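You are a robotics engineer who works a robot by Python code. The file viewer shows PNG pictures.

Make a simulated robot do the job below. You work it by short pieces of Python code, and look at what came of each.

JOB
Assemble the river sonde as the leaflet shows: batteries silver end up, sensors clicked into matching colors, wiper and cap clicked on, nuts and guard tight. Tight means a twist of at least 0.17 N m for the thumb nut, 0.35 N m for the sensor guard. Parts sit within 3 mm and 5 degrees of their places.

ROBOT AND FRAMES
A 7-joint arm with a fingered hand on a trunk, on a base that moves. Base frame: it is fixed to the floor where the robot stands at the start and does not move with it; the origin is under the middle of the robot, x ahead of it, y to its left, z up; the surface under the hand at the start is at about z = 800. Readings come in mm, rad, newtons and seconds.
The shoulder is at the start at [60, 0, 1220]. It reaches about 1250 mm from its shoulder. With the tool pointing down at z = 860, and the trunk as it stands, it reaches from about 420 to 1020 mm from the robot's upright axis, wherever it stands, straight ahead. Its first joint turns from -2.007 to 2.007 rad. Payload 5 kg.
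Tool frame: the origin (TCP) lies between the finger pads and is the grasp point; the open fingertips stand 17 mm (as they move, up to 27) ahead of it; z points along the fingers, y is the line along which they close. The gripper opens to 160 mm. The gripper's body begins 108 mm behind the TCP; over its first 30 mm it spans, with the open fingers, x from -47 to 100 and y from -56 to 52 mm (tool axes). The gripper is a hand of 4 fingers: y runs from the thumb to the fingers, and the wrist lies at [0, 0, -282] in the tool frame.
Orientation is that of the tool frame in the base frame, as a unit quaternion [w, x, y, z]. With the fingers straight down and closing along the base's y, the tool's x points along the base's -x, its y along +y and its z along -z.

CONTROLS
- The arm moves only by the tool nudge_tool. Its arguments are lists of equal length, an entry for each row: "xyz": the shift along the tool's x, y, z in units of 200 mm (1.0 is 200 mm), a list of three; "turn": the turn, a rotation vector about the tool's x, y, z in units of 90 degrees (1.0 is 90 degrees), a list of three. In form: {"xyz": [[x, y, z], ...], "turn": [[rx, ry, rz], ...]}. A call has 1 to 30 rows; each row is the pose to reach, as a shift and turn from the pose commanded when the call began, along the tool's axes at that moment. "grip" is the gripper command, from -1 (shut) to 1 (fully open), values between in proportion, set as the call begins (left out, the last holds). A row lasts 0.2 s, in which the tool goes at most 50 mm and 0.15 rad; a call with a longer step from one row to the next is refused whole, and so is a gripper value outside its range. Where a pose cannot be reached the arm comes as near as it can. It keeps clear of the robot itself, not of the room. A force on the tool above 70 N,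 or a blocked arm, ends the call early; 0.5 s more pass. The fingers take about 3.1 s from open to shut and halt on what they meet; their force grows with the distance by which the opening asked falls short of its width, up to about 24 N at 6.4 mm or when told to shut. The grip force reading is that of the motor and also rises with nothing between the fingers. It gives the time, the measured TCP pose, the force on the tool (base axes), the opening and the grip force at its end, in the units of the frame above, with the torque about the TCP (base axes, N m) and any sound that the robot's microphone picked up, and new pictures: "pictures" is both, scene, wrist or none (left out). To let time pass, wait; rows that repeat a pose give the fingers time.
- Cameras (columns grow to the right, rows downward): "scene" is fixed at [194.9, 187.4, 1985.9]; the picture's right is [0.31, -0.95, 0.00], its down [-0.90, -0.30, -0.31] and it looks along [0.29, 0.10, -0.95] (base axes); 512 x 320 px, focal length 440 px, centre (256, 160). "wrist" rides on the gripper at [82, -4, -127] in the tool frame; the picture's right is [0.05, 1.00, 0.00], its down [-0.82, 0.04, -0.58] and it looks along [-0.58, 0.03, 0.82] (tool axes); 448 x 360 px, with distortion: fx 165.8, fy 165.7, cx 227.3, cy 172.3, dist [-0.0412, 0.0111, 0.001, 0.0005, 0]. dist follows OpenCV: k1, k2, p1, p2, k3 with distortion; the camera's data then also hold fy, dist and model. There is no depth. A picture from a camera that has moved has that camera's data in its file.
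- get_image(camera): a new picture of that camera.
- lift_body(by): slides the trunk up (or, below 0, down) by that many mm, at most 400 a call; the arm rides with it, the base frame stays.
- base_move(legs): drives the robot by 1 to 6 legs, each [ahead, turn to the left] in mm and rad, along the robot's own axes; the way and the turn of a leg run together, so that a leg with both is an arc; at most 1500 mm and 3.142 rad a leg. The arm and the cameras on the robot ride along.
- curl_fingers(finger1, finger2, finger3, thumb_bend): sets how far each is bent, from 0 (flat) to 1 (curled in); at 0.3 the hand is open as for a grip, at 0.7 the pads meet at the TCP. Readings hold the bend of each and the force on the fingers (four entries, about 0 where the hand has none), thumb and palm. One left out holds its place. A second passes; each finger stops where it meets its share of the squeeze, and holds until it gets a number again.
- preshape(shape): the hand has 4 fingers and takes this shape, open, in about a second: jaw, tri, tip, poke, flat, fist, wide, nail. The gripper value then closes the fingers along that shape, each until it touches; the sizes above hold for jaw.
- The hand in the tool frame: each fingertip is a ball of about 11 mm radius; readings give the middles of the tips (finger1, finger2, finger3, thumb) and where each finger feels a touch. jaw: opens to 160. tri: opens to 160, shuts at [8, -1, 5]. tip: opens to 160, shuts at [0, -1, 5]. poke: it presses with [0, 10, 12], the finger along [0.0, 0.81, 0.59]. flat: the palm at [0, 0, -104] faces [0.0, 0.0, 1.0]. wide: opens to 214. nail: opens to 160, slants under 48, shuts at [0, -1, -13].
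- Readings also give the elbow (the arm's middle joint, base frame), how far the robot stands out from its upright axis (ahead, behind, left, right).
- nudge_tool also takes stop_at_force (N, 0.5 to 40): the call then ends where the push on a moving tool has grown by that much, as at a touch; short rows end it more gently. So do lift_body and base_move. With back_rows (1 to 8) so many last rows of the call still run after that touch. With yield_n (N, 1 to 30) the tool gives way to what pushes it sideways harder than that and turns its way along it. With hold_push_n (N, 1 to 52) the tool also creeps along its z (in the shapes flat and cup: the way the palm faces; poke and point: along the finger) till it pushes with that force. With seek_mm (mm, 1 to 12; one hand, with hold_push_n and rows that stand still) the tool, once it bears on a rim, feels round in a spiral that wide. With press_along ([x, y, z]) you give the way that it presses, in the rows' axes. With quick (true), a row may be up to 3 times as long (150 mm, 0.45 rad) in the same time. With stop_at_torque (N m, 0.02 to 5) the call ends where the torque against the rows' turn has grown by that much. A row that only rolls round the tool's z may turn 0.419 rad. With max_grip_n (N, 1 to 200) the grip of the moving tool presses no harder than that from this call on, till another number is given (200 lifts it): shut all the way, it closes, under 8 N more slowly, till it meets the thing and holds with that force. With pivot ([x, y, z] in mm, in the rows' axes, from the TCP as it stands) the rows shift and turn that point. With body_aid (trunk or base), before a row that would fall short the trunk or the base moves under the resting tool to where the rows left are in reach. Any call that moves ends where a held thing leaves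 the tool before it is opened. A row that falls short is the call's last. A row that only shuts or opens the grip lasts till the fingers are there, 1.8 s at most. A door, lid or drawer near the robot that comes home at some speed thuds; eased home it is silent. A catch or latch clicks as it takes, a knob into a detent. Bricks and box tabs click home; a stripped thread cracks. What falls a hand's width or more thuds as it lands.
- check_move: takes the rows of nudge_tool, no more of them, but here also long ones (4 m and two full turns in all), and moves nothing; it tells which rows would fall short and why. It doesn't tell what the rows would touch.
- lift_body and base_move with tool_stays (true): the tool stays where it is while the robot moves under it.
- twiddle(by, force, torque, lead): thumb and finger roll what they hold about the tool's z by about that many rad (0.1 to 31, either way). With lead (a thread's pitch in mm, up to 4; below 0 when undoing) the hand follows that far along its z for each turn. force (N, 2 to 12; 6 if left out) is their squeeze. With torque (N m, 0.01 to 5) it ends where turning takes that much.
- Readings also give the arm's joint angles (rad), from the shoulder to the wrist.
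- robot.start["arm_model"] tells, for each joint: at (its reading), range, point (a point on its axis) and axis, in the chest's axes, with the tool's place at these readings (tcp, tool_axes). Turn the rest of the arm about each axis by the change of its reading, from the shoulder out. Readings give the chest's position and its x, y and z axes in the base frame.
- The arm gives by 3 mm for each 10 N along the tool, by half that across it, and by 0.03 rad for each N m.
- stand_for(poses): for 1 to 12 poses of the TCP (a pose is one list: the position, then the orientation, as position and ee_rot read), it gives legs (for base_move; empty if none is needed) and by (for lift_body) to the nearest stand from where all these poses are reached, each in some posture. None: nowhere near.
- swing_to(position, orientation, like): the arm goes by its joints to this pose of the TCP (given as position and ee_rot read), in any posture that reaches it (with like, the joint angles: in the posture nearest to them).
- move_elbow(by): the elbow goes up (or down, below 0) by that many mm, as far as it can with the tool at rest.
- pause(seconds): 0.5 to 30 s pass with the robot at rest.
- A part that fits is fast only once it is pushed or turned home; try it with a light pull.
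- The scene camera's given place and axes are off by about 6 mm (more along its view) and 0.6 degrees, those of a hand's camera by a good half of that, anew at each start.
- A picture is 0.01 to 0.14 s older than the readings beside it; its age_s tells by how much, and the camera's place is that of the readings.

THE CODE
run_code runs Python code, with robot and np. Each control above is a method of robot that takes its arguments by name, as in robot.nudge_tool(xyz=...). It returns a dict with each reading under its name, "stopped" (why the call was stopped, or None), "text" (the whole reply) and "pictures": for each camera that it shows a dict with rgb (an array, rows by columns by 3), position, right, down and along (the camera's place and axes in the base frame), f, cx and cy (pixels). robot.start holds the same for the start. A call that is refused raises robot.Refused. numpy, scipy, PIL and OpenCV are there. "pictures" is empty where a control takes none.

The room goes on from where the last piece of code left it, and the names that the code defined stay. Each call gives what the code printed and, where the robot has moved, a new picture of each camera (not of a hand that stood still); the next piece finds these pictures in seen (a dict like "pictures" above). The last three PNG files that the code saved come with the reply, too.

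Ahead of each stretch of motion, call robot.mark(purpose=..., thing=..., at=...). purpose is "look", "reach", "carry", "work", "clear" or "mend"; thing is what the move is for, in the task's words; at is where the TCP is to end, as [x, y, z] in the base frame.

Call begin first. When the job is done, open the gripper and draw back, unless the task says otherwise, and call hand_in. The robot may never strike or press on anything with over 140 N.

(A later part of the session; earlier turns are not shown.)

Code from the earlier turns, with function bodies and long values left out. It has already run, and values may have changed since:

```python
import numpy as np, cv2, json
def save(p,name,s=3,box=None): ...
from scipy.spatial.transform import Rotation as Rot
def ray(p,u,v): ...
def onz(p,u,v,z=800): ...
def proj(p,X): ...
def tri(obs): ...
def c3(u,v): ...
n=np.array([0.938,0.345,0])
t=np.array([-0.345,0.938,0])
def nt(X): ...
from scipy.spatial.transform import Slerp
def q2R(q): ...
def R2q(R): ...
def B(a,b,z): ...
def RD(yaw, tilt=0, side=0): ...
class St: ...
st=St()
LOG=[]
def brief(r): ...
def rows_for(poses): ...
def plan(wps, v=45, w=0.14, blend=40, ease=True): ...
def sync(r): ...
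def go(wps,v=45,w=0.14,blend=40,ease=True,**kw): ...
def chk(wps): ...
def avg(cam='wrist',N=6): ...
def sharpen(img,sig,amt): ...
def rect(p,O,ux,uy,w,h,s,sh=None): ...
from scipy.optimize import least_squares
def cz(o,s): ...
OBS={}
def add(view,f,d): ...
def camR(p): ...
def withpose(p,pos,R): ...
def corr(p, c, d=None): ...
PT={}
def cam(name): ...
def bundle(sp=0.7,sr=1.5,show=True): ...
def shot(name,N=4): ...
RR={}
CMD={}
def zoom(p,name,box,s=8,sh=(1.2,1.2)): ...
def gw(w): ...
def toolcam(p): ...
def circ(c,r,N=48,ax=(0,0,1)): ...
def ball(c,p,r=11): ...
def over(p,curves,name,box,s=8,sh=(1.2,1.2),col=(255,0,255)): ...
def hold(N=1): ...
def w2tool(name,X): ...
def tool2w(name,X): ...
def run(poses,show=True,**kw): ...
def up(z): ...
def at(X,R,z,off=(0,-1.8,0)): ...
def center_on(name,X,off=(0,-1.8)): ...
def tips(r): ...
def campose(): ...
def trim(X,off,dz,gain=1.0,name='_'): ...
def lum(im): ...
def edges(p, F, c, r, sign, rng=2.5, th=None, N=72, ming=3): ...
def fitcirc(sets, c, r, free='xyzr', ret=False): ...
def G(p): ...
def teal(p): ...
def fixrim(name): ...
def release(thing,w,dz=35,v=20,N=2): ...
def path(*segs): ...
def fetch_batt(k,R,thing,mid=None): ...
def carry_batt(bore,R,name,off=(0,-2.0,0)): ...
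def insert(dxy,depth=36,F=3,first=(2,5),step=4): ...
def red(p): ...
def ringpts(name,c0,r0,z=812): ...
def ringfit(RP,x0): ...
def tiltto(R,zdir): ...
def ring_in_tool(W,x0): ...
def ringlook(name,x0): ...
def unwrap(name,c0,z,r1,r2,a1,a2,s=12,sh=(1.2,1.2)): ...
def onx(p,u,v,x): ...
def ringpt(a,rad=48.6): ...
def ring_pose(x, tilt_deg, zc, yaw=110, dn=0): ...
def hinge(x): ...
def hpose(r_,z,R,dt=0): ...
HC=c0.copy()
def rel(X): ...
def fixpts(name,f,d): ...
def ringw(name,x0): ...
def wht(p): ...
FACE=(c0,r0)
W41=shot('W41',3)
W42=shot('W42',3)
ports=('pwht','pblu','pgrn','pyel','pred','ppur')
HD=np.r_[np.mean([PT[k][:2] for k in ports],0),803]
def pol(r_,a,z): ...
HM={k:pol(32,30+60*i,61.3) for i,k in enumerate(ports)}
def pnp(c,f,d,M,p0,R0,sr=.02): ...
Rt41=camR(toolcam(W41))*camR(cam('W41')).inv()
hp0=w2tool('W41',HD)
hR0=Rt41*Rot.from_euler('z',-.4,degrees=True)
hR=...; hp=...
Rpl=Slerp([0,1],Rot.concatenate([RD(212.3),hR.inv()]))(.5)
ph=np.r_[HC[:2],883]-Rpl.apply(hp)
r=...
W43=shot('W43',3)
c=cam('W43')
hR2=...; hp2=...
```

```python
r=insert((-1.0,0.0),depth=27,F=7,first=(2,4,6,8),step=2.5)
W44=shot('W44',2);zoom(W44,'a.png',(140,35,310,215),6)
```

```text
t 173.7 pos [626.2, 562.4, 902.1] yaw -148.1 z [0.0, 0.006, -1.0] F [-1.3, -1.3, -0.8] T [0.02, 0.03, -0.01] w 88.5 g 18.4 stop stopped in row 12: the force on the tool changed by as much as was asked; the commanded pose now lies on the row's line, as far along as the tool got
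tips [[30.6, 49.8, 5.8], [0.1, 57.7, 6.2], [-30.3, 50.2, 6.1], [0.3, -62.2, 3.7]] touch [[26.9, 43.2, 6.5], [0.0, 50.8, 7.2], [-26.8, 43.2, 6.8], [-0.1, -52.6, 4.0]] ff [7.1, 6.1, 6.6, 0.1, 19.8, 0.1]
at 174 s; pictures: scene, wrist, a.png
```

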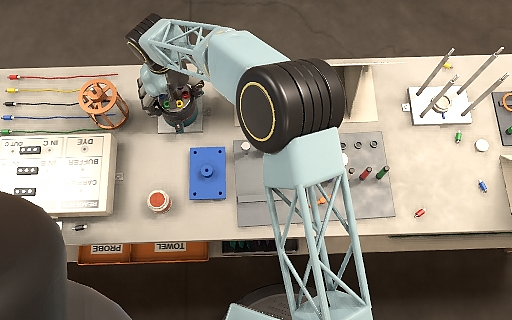

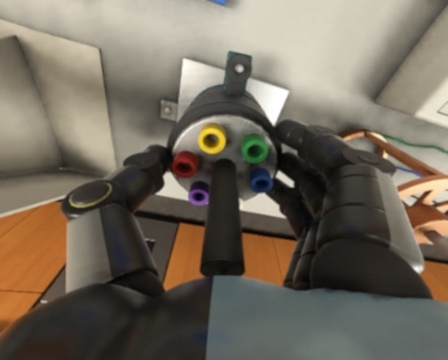

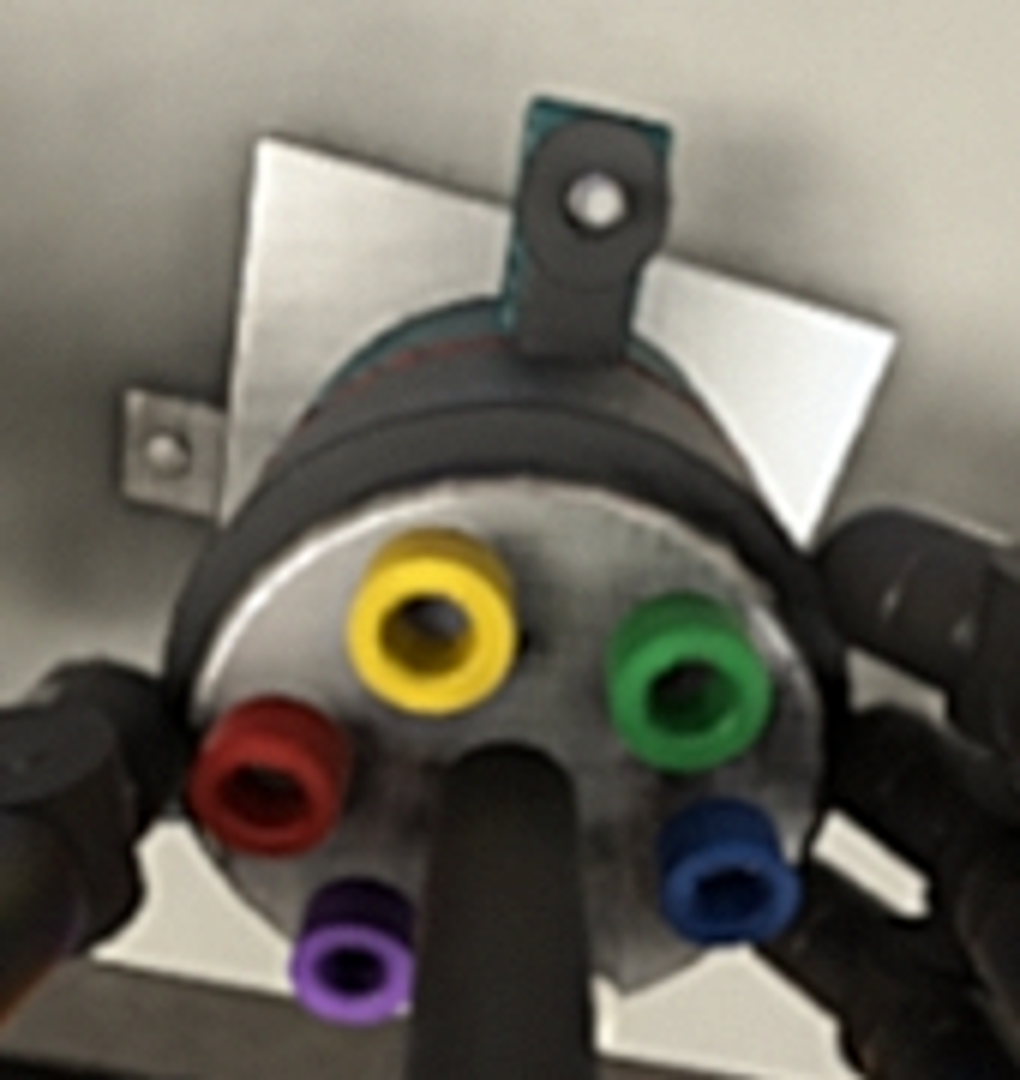

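```python
robot.mark(purpose='clear',thing='sensor head',at=up(1030).tolist())
r=run(hold(2)+plan([(up(1032),None)],v=28),grip=1,pictures='both')
W45=shot('W45',3);zoom(W45,'a.png',(170,45,285,165),10)
zoom(r['pictures']['scene'],'b.png',(130,60,230,150),9,(1,0))
```

```text
t 177.4 pos [625.6, 563.1, 1033.7] yaw -148.1 z [0.005, 0.005, -1.0] F [-0.1, 0.4, -0.3] T [0.02, 0.0, -0.05] w 159.6 g 0.0 stop None
at 177 s; pictures: scene, wrist, a.png, b.png
```

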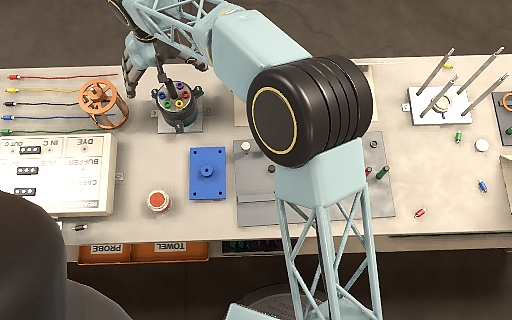

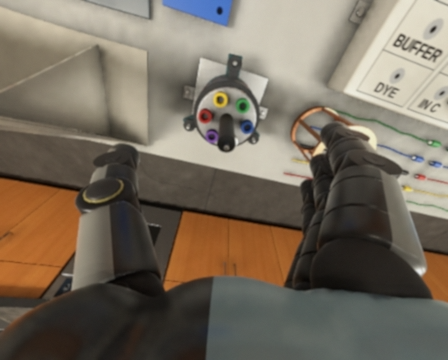

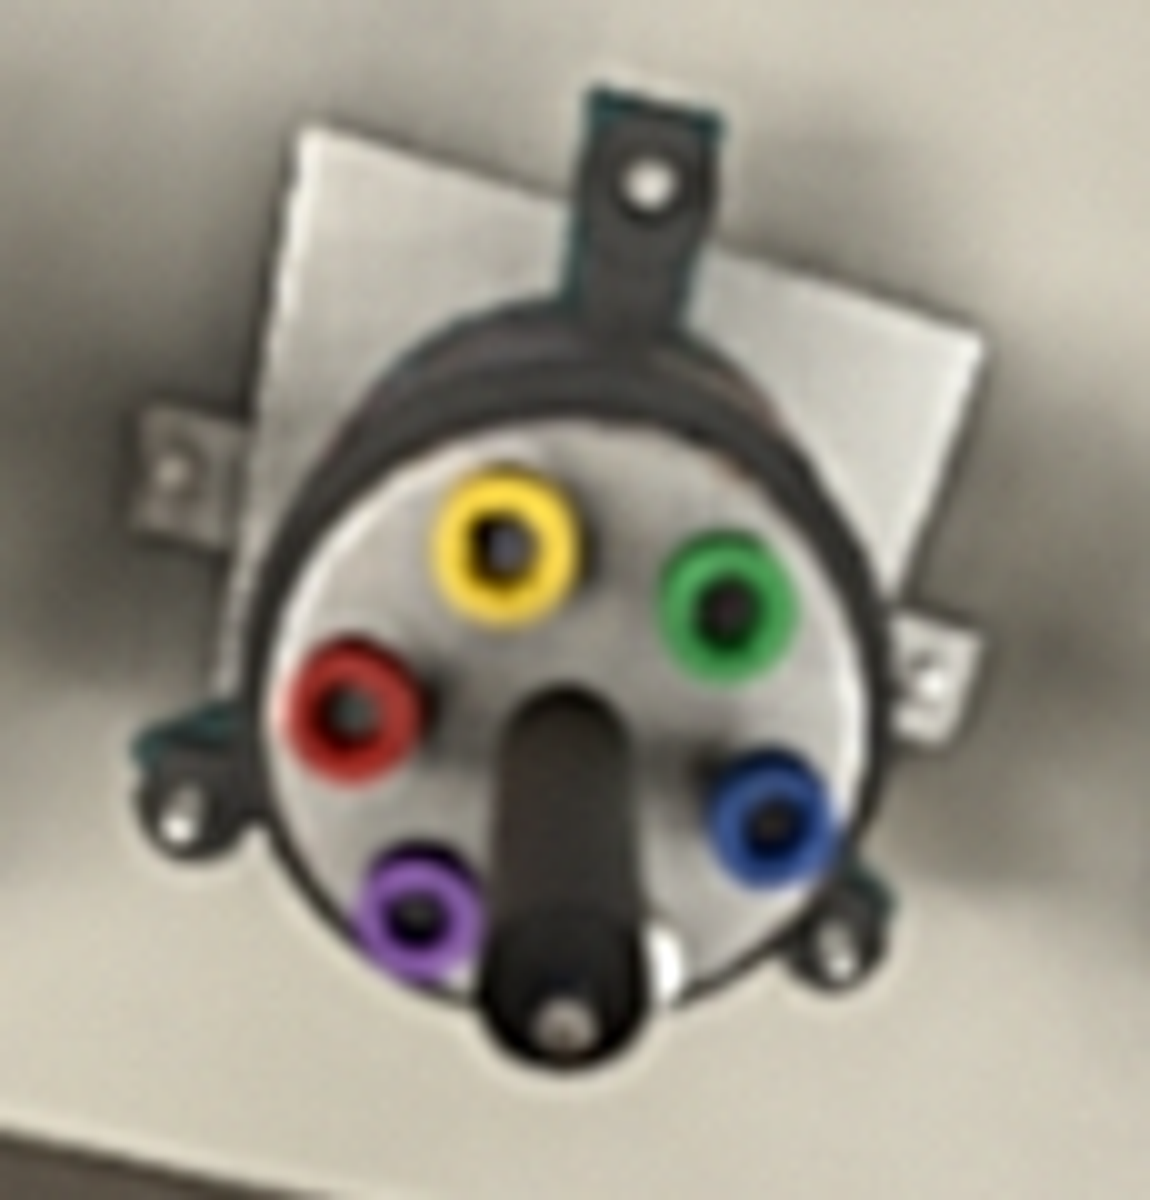

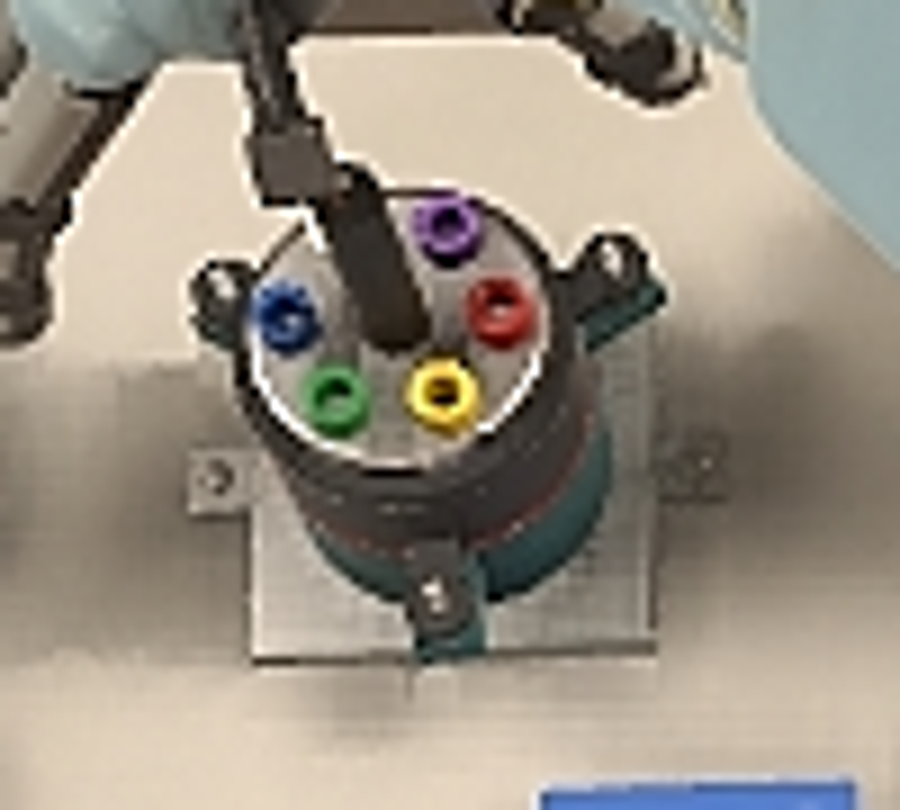

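```python
add('W45',cz((170,45),10),dict(sN=(649,183),sFM=(178,823),sFP=(841,961),cNM=(304,128),cNP=(984,340),Pyel=(502,551),Pgrn=(726,612),Pred=(351,716),Pblu=(772,825),Ppur=(416,917),Ppin=(564,1028)))
add('W45',c3,dict(hFP=(659,31),stL=(446,313)));OBS.pop(('W45','stL'))
cs=[]
for k in ('N1','N2','N3'):
    X=PT[k];print(nt(X));cs+=[circ(X,13),circ(np.r_[X[:2],854],13),circ(np.r_[X[:2],808],6),circ(np.r_[X[:2],824],6)]
over(cam('W19'),cs,'a.png',(0,0,130,205),6)
r=robot.preshape(shape='tip')
Rk=RD(238);pg=at(PT['N1'],Rk,866,(0,-1.2,0))
robot.mark(purpose='reach',thing='thumb nut 1',at=pg.tolist())
r=run(path(([(B(690,215,1030),RD(225)),(pg+[0,0,90],Rk),(pg+[0,0,30],Rk)],dict(v=19,blend=40))),grip=gw(38),pictures='wrist');tips(r)
W46=shot('W46',3);print(w2tool('W46',PT['N1']));over(cam('W46'),cs,'b.png',(130,90,280,230),8)
```

```text
[645.1 122.2 867.4]
[647.1  67.6 867.2]
[648.7  13.3 867.6]
t 182.4 pos [563.3, 338.4, 894.8] yaw -121.9 z [0.003, -0.001, -1.0] F [-0.8, 0.0, -0.4] T [0.0, 0.0, -0.01] w 38.0 g 0.1 stop None
tips [[29.7, 123.5, -13.3], [-0.2, 28.5, 5.7], [-29.6, 121.5, -11.5], [-0.5, -30.2, 3.8]] touch None ff [0.0, 0.0, 0.1, 0.0, 0.1, 0.0]
[-1.  -0.8 26.6]
at 182 s; pictures: scene, wrist, a.png, b.png
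```

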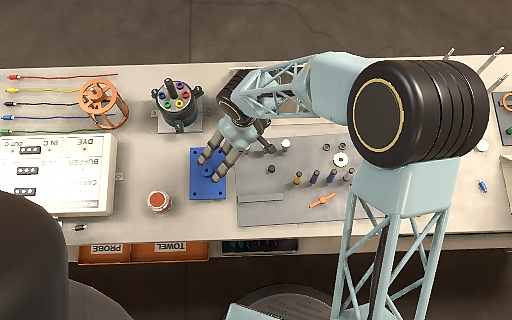

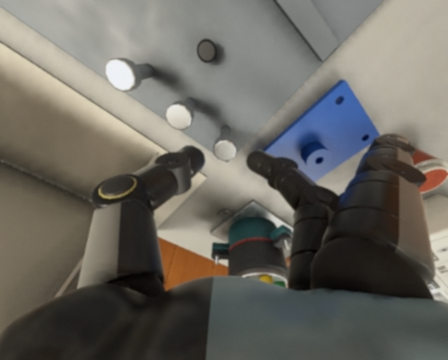

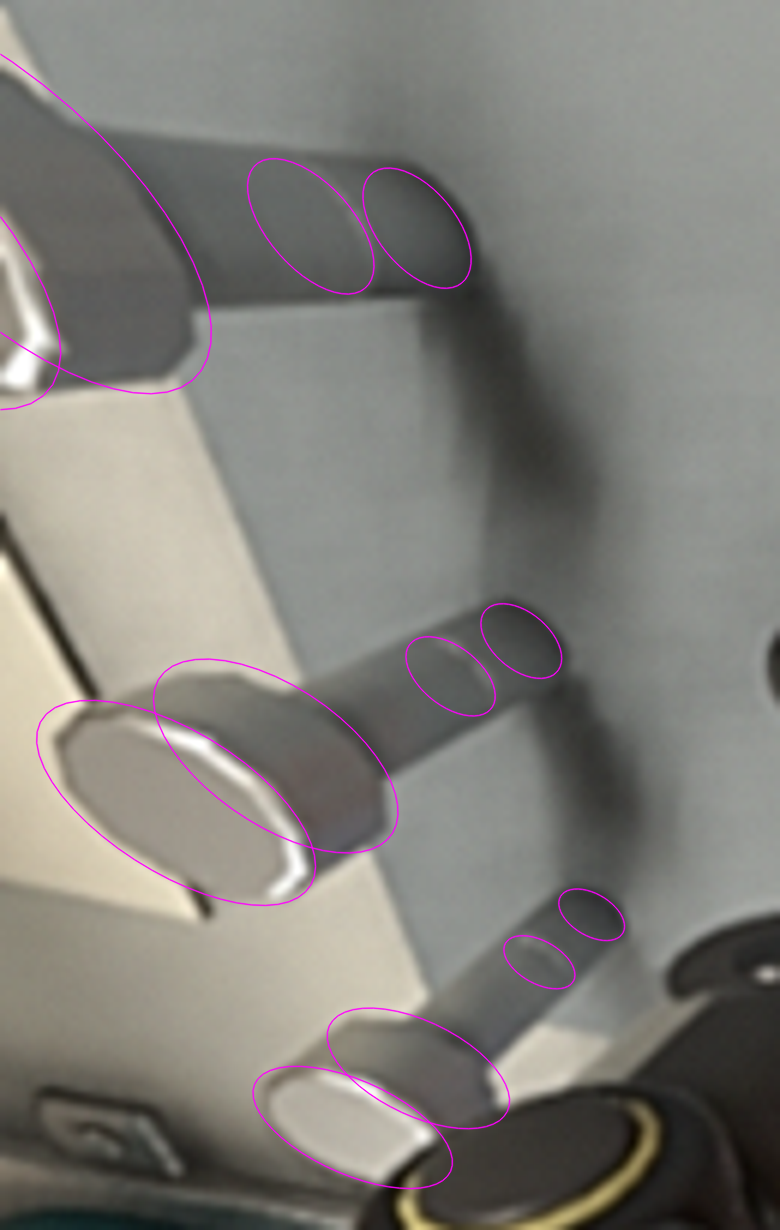

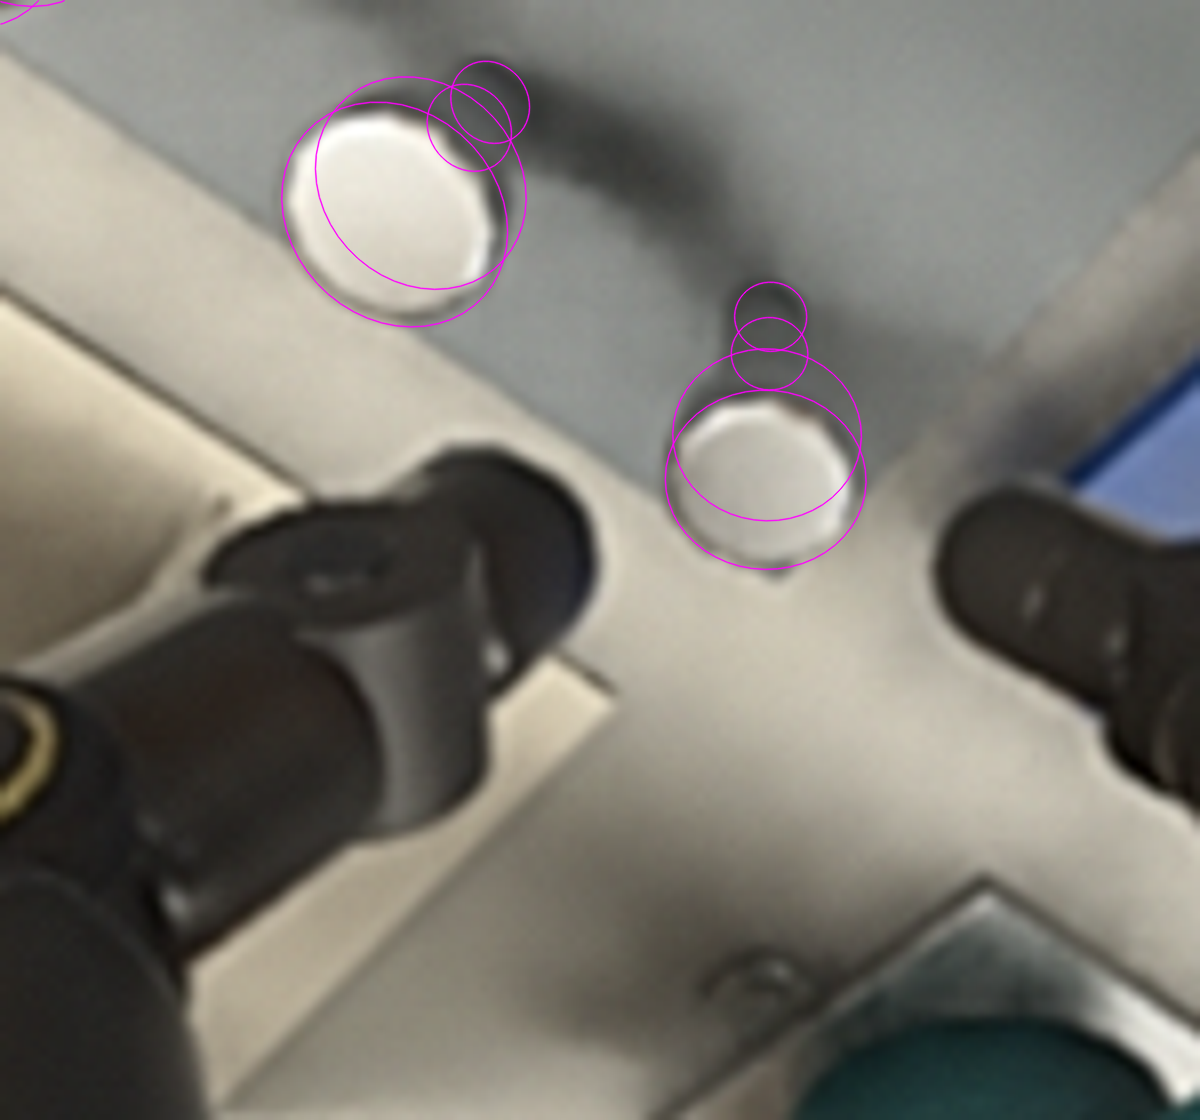

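```python
add('W46',cz((130,90),8),dict(N1=(762,483),N2=(394,213)))
d=st.R.apply([-0.7,0.4,0])
r=run(path(([(np.r_[st.p[:2]+d[:2],874],None)],dict(v=12,ease=False)),([(np.r_[st.p[:2]+d[:2],866.3],None)],dict(v=4,ease=False))),grip=gw(33))
r=run(hold(2),grip=-1,max_grip_n=10);tips(r)
def carry_nut(stud,R,name,via):
    ph=at(PT[stud],R,878.5+58+3.5,(0,-2.0,0))
    robot.mark(purpose='carry',thing='thumb nut',at=np.r_[ph[:2],930].tolist())
    r=run(path(([(up(950),None)]+via+[(ph+[0,0,25],R),(ph+[0,0,10],R)],dict(v=36,blend=25)),([(ph,R)],dict(v=4,ease=False))),pictures='wrist');tips(r)
    nutlook(stud,name)
def nutlook(stud,name,foot=(0,-2.0,58)):
    W=shot(name,3);tc=toolcam(W);s=w2tool(name,PT[stud]);print('stud in tool',s,np.array(st.r['position'])-st.p)
    over(tc,[circ([0,-1.5,-1.5],12),circ(foot,6.3),circ(s,2.5),circ(s+[0,0,11],10)],'b.png',(195,100,255,185),13)
    over(cam(name),[PT[k] for k in ('sN','sFP','sFM','cNM','cNP','cFP','cFM','hFP','hFM','stL')]+[circ(np.r_[HC[:2],922]+HM[k]*[1,1,0],5.3) for k in ports],'a.png',(100,20,350,260),5)
carry_nut('sN',RD(204.7),'W47',[(B(675,260,965),RD(212))])
```

```text
t 183.6 pos [562.6, 339.1, 865.3] yaw -121.9 z [0.003, -0.001, -1.0] F [-0.6, 0.0, 0.3] T [-0.01, -0.05, 0.03] w 31.7 g 0.1 stop None
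t 185.1 pos [562.6, 339.3, 865.3] yaw -121.9 z [0.004, 0.0, -1.0] F [-0.4, 0.1, -0.3] T [-0.01, -0.04, 0.03] w 19.8 g 10.3 stop None
tips [[30.5, 107.9, -1.8], [0.1, 18.9, 5.8], [-29.7, 109.2, -2.7], [-0.6, -23.4, 3.7]] touch [None, [-0.7, 12.2, 6.4], None, [1.1, -12.4, 4.1]] ff [0.0, 8.6, 0.0, 0.0, 8.7, 0.0]
t 188.0 pos [559.9, 532.1, 940.6] yaw -155.2 z [0.006, -0.001, -1.0] F [1.4, 0.8, -0.5] T [0.0, 0.02, -0.01] w 19.8 g 10.3 stop None
tips [[29.6, 95.6, 3.9], [0.1, 18.9, 5.8], [-29.9, 98.0, 4.2], [-0.6, -23.4, 3.7]] touch [None, [-1.6, 10.7, 6.5], None, [1.7, -12.6, 3.9]] ff [0.0, 8.7, 0.0, 0.1, 8.7, 0.1]
stud in tool [ 0.4 -1.4 62.7] [ 1.4 -1.1  0.6]
at 188 s; pictures: scene, wrist, b.png, a.png
```

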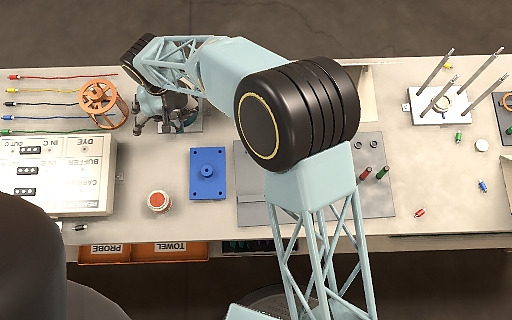

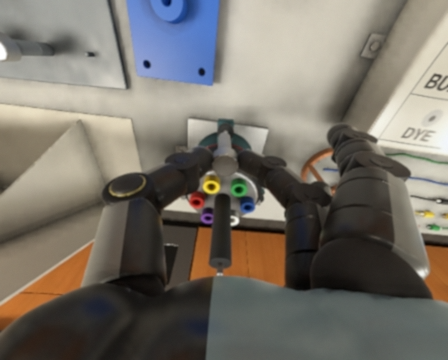

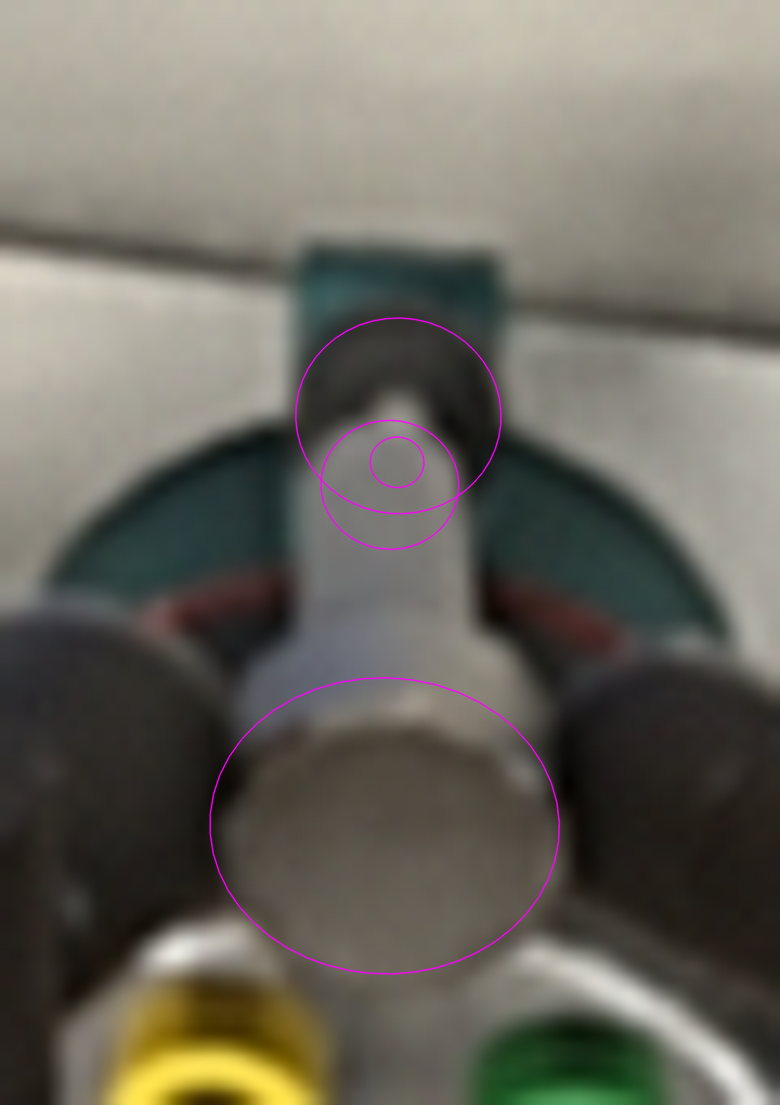

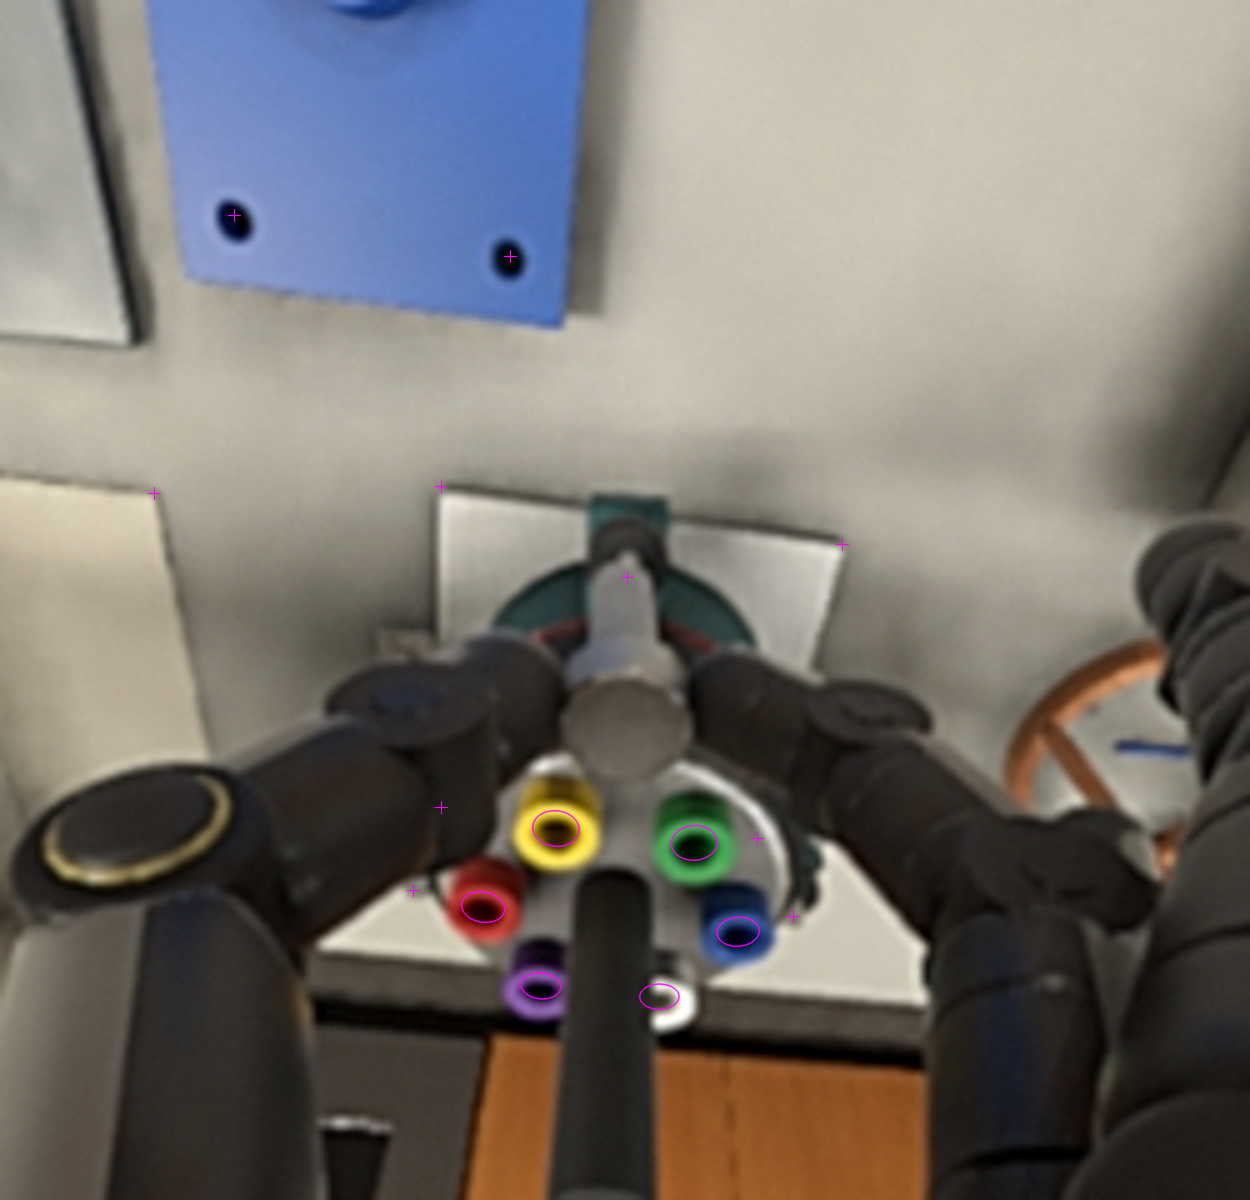

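```python
r=insert((-0.4,1.2),depth=17,F=3,first=(2,4,6),step=2)
nutlook('sN','W48')
```

```text
t 190.4 pos [559.6, 533.0, 926.7] yaw -155.2 z [0.006, -0.001, -1.0] F [-0.4, -2.4, -1.3] T [0.05, 0.03, 0.0] w 19.9 g 10.0 stop stopped in row 9: the force on the tool changed by as much as was asked; the commanded pose now lies on the row's line, as far along as the tool got
tips [[29.6, 95.6, 3.9], [0.1, 18.9, 5.8], [-29.9, 98.0, 4.2], [0.3, -24.4, 4.4]] touch [None, [-1.3, 11.1, 5.9], None, [1.4, -14.4, 4.0]] ff [0.1, 8.7, 0.0, 0.0, 10.0, 0.1]
stud in tool [-0.7 -0.4 49.7] [ 1.3 -1.5  0. ]
at 190 s; pictures: scene, wrist, b.png, a.png
```

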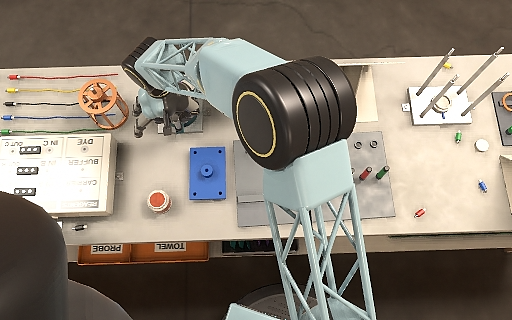

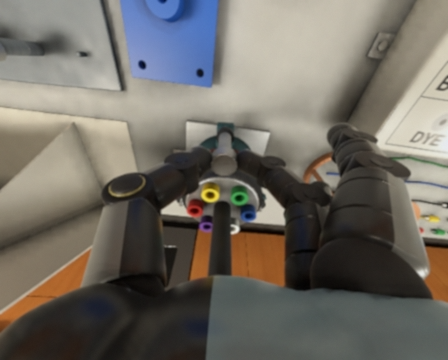

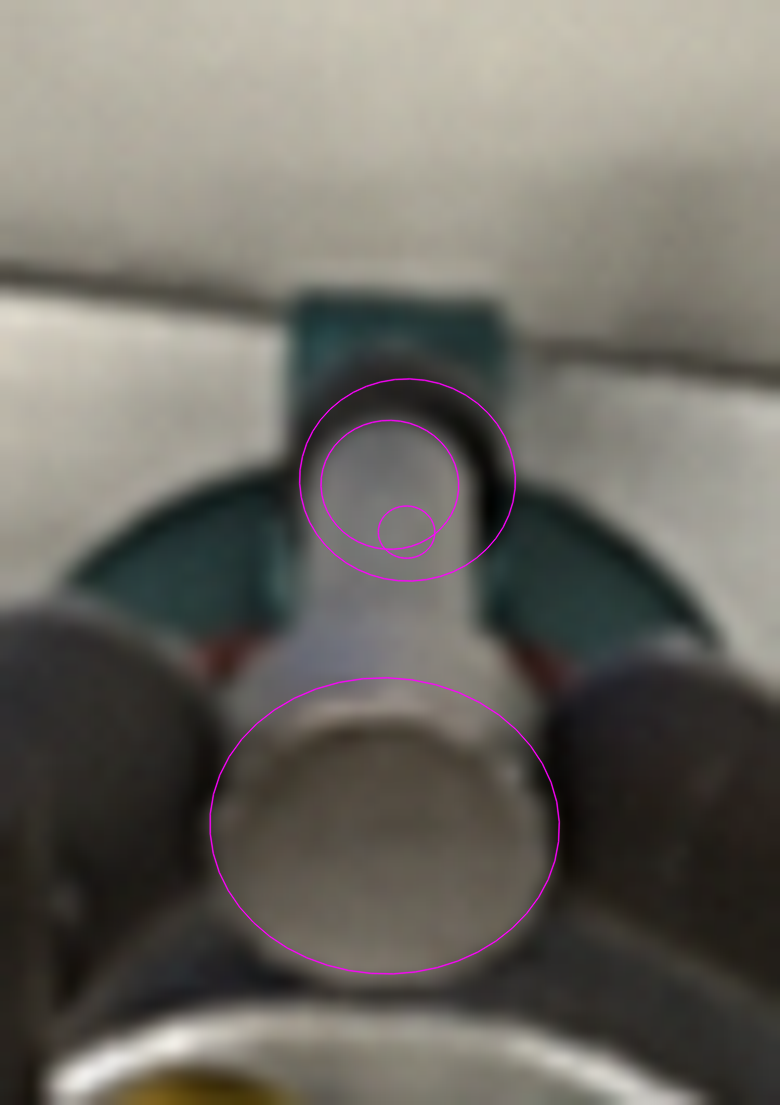

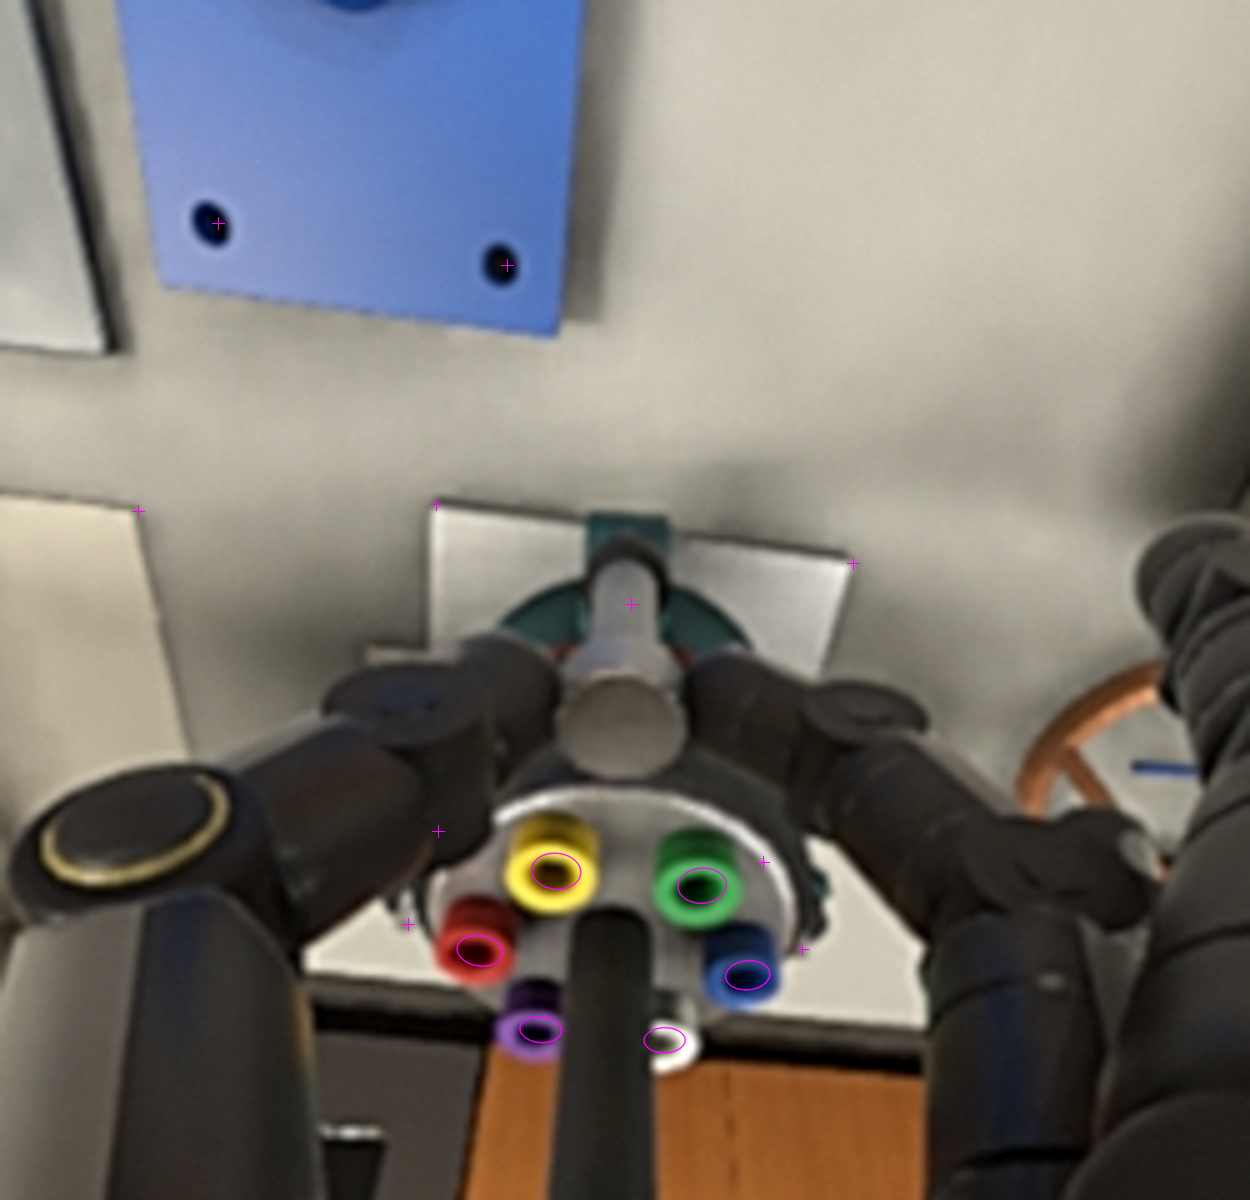

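```python
robot.mark(purpose='work',thing='thumb nut 1',at=st.p.tolist())
r=robot.twiddle(by=12.6,force=7,torque=0.06,lead=1.0);print(r['text'])
```

```text
time_s: 206.1
position: [561.2, 531.8, 926.8]
ee_rot: [0.003, 0.198, 0.98, -0.001]
ft_force: [0.7, -0.5, 0.4]
mean force: [-0.44, 0.71, -0.47]
wrist_torque: [-0.02, 0.02, 0.04]
gripper_width: 27.0
grasp_force: 0.0
shape: tip
bend: [0.26, 0.63, 0.25, 0.63]
finger forces: [0.0, 0.0, 0.0, 0.0, 0.1, 0.1]
fingertips: [[29.9, 96.1, 3.0], [-0.5, 25.1, 6.6], [-30.4, 97.3, 3.7], [-0.2, -25.6, 3.4]]
joint angles: [-0.653, 0.836, 0.236, 1.606, -0.271, 0.726, -0.155]
elbow: [370.4, 250.5, 1523.0]
trunk travel left (down, up): [-576.0, 414.0]
robot x, y, heading: [1.8, -1.6, 0.003]
stands out: [641.0, 310.0, 648.0, 350.0]
chest position: [-0.8, 0.5, 1221.9]
chest axes: [[1.0, -0.0001, -0.0001], [0.0001, 1.0, -0.0003], [0.0001, 0.0003, 1.0]]
fingers rolled: 1.676
strokes: 2
stopped: the twist at the wrist rose to the torque asked for
at 206 s; pictures: scene, wrist
```

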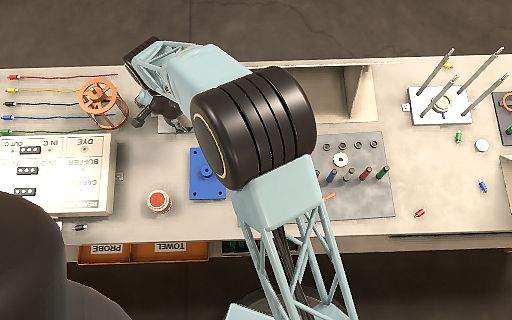

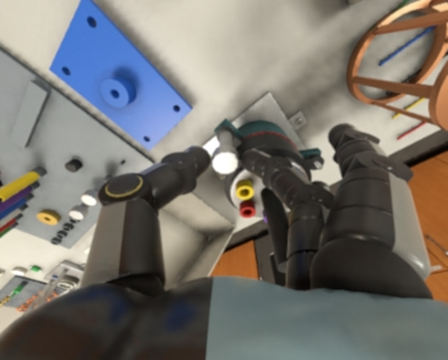

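```python
sync(r);LOG.append(r)
W49=shot('W49',3);zoom(W49,'a.png',(180,95,330,290),6)
print(w2tool('W49',PT['sN']),w2tool('W49',np.r_[HC[:2],993]))
def Rz_(a): return Rot.from_euler('z',a,degrees=True)
```

```text
[ 1.4  0.3 49.2] [-47.6  53.5 -65.6]
at 206 s; pictures: a.png
```

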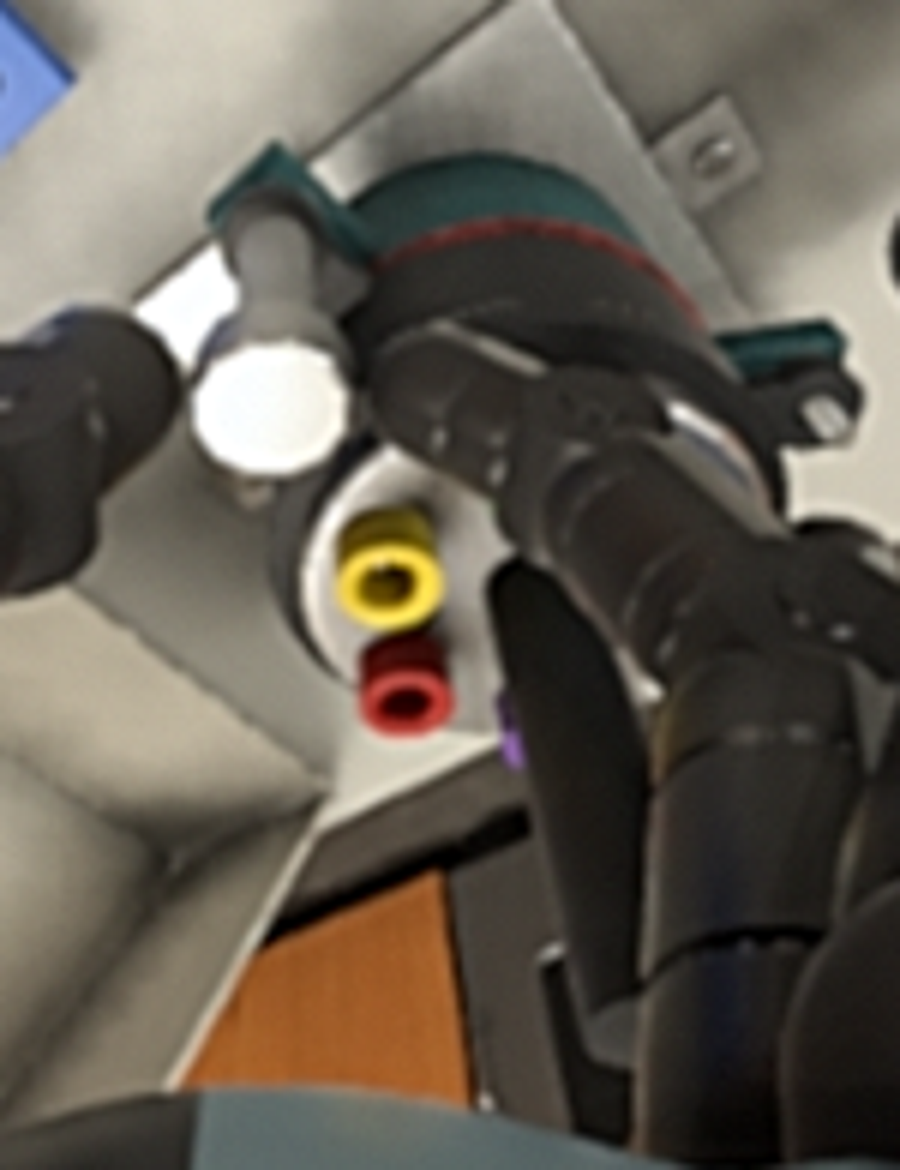

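```python
def toolpt(W,uv,z):
    o,d=ray(toolcam(W),*uv);return o+d*(z-o[2])/d[2]
k=toolpt(W49,cz((180,95),6)(270,408),-0.5);print(k)
def yaw_of(R): x_=R.apply([1,0,0]);return np.degrees(np.arctan2(x_[1],x_[0]))%360
NA=st.p+st.R.apply([k[0],k[1],0]);print(NA,PT['sN'])
def arc(A,z,y0,y1,step,off=(0,-1.2,0),dz=0):
    N=int(np.ceil(abs(y1-y0)/step));return [(at(A,RD(y),z+dz*(i+1)/N,off),RD(y)) for i,y in enumerate(np.linspace(y0,y1,N+1)[1:])]
def sound(r): return [l for l in r['text'].split('\n') if 'sound' in l or 'heard' in l or 'click' in l or 'crack' in l]
def stroke(A,z,y0,y1,tq,force=16,w_open=31,step=7,ycur=None):
    yc=yaw_of(st.R) if ycur is None else ycur
    yc+=360*round((y0-yc)/360)
    if abs(yc-y0)>1:
        ps=arc(A,z,yc,y0,8.4)
        run((hold(2) if st.r['gripper_width']<w_open-5 else [])+ps,grip=gw(w_open),show=False)
    r=run(hold(1),grip=-1,max_grip_n=force,show=False)
    p_=arc(A,z,y0,y1,step);r=run(p_,stop_at_torque=tq,show=False)
    print('yaw %.1f'%yaw_of(q2R(r['ee_rot'])),'z',r['position'][2],'T',r['wrist_torque'],'F',r['ft_force'],'ff',r['finger forces'],'touch',r.get('touch'),r['stopped'],sound(r))
    return r
robot.mark(purpose='work',thing='thumb nut 1',at=st.p.tolist())
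r=stroke(NA,926.3,245,172,0.2,force=24)
```

```text
[ 0.4 -1.1 -0.5]
[560.4 531.  926.8] [559.3 531.4 877.9]
yaw 171.6 z 926.6 T [0.05, 0.01, 0.03] F [-2.9, 0.4, -0.8] ff [0.0, 21.9, 0.0, 0.0, 21.6, 0.0] touch [None, [0.2, 12.1, 5.6], None, [0.9, -12.1, 4.1]] None []
at 213 s; pictures: scene, wrist
```

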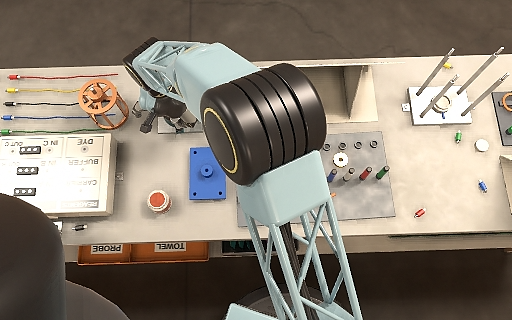

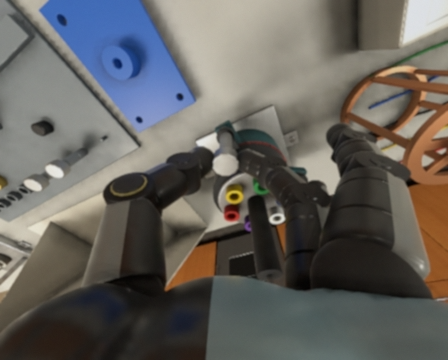

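```python
NA=np.array([559.6,531.2,0]);z=926.0
for i in range(4):
    r=stroke(NA,z,245,172,0.2,force=24)
    if r['stopped']: break
    z-=.2
W50=shot('W50',3);zoom(W50,'a.png',(195,105,265,185),12)
```

```text
yaw 171.7 z 925.5 T [0.02, -0.03, 0.02] F [2.8, 0.6, -0.4] ff [0.0, 22.5, 0.0, 0.0, 21.6, 0.0] touch [None, [0.9, 12.0, 5.4], None, [-1.2, -12.7, 3.9]] None []
yaw 171.9 z 924.8 T [0.08, -0.03, 0.02] F [1.6, 3.1, -0.2] ff [0.0, 23.9, 0.0, 0.0, 21.3, 0.0] touch [None, [-0.7, 9.9, 6.2], None, [0.9, -14.5, 4.0]] None []
yaw 171.7 z 924.2 T [0.02, -0.05, 0.02] F [3.2, -1.0, -0.7] ff [0.0, 22.4, 0.0, 0.1, 23.0, 0.1] touch [None, [0.1, 11.4, 5.8], None, [-0.5, -14.1, 4.2]] None []
yaw 172.1 z 924.1 T [0.04, 0.04, 0.02] F [-1.2, 1.9, -1.7] ff [0.0, 22.6, 0.0, 0.0, 21.4, 0.0] touch [None, [-2.5, 11.2, 6.2], None, [-0.7, -13.1, 4.4]] None []
at 244 s; pictures: scene, wrist, a.png
```

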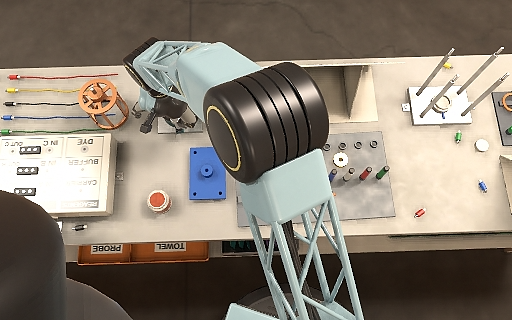

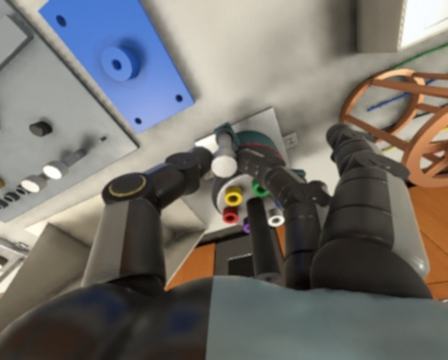

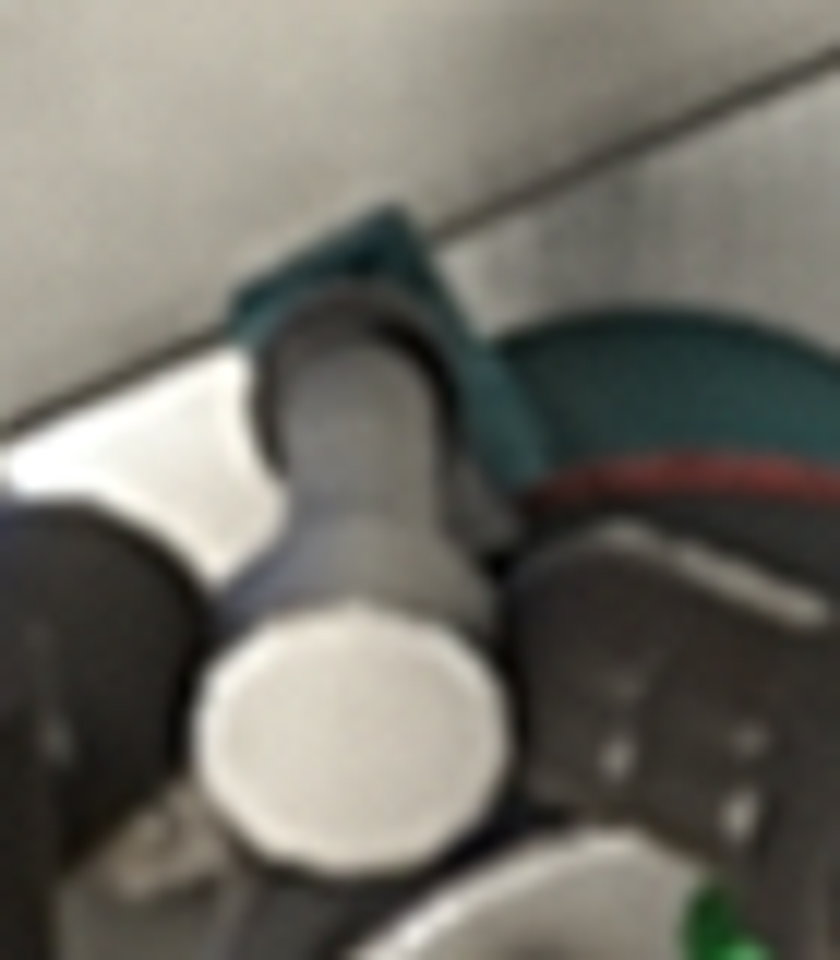

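```python
def portfit(name):
    # camera shift from the coloured ports' holes / plate corner is not needed: use the ear-to-knob parallax
    pass
for k in ('W48','W49','W50'):
    c=cam(k);A=PT['sN']
    cs=[circ(np.r_[A[:2],z],12) for z in (926,)]+[circ(np.r_[A[:2],867.5],10),circ(np.r_[A[:2],867.5],6.4)]+[PT['cNP']]+[circ(np.r_[HC[:2],922]+HM[q]*[1,1,0],5.3) for q in ports]
    over(c,cs,k+'.png',(195,85,285,225),8)
    print(k,tool2w(k,[0,0,0]),RR[k]['position'],CMD[k][0])
```

```text
W48 [558.2 531.4 927.5] [559.6, 533.0, 926.7] [558.3 534.5 926.7]
W49 [560.2 530.6 927.1] [561.2, 531.8, 926.8] [561.2 531.8 926.8]
W50 [559.1 533.2 923.7] [557.7, 533.1, 924.1] [559.8 532.4 925.4]
at 244 s; pictures: W48.png, W49.png, W50.png
```

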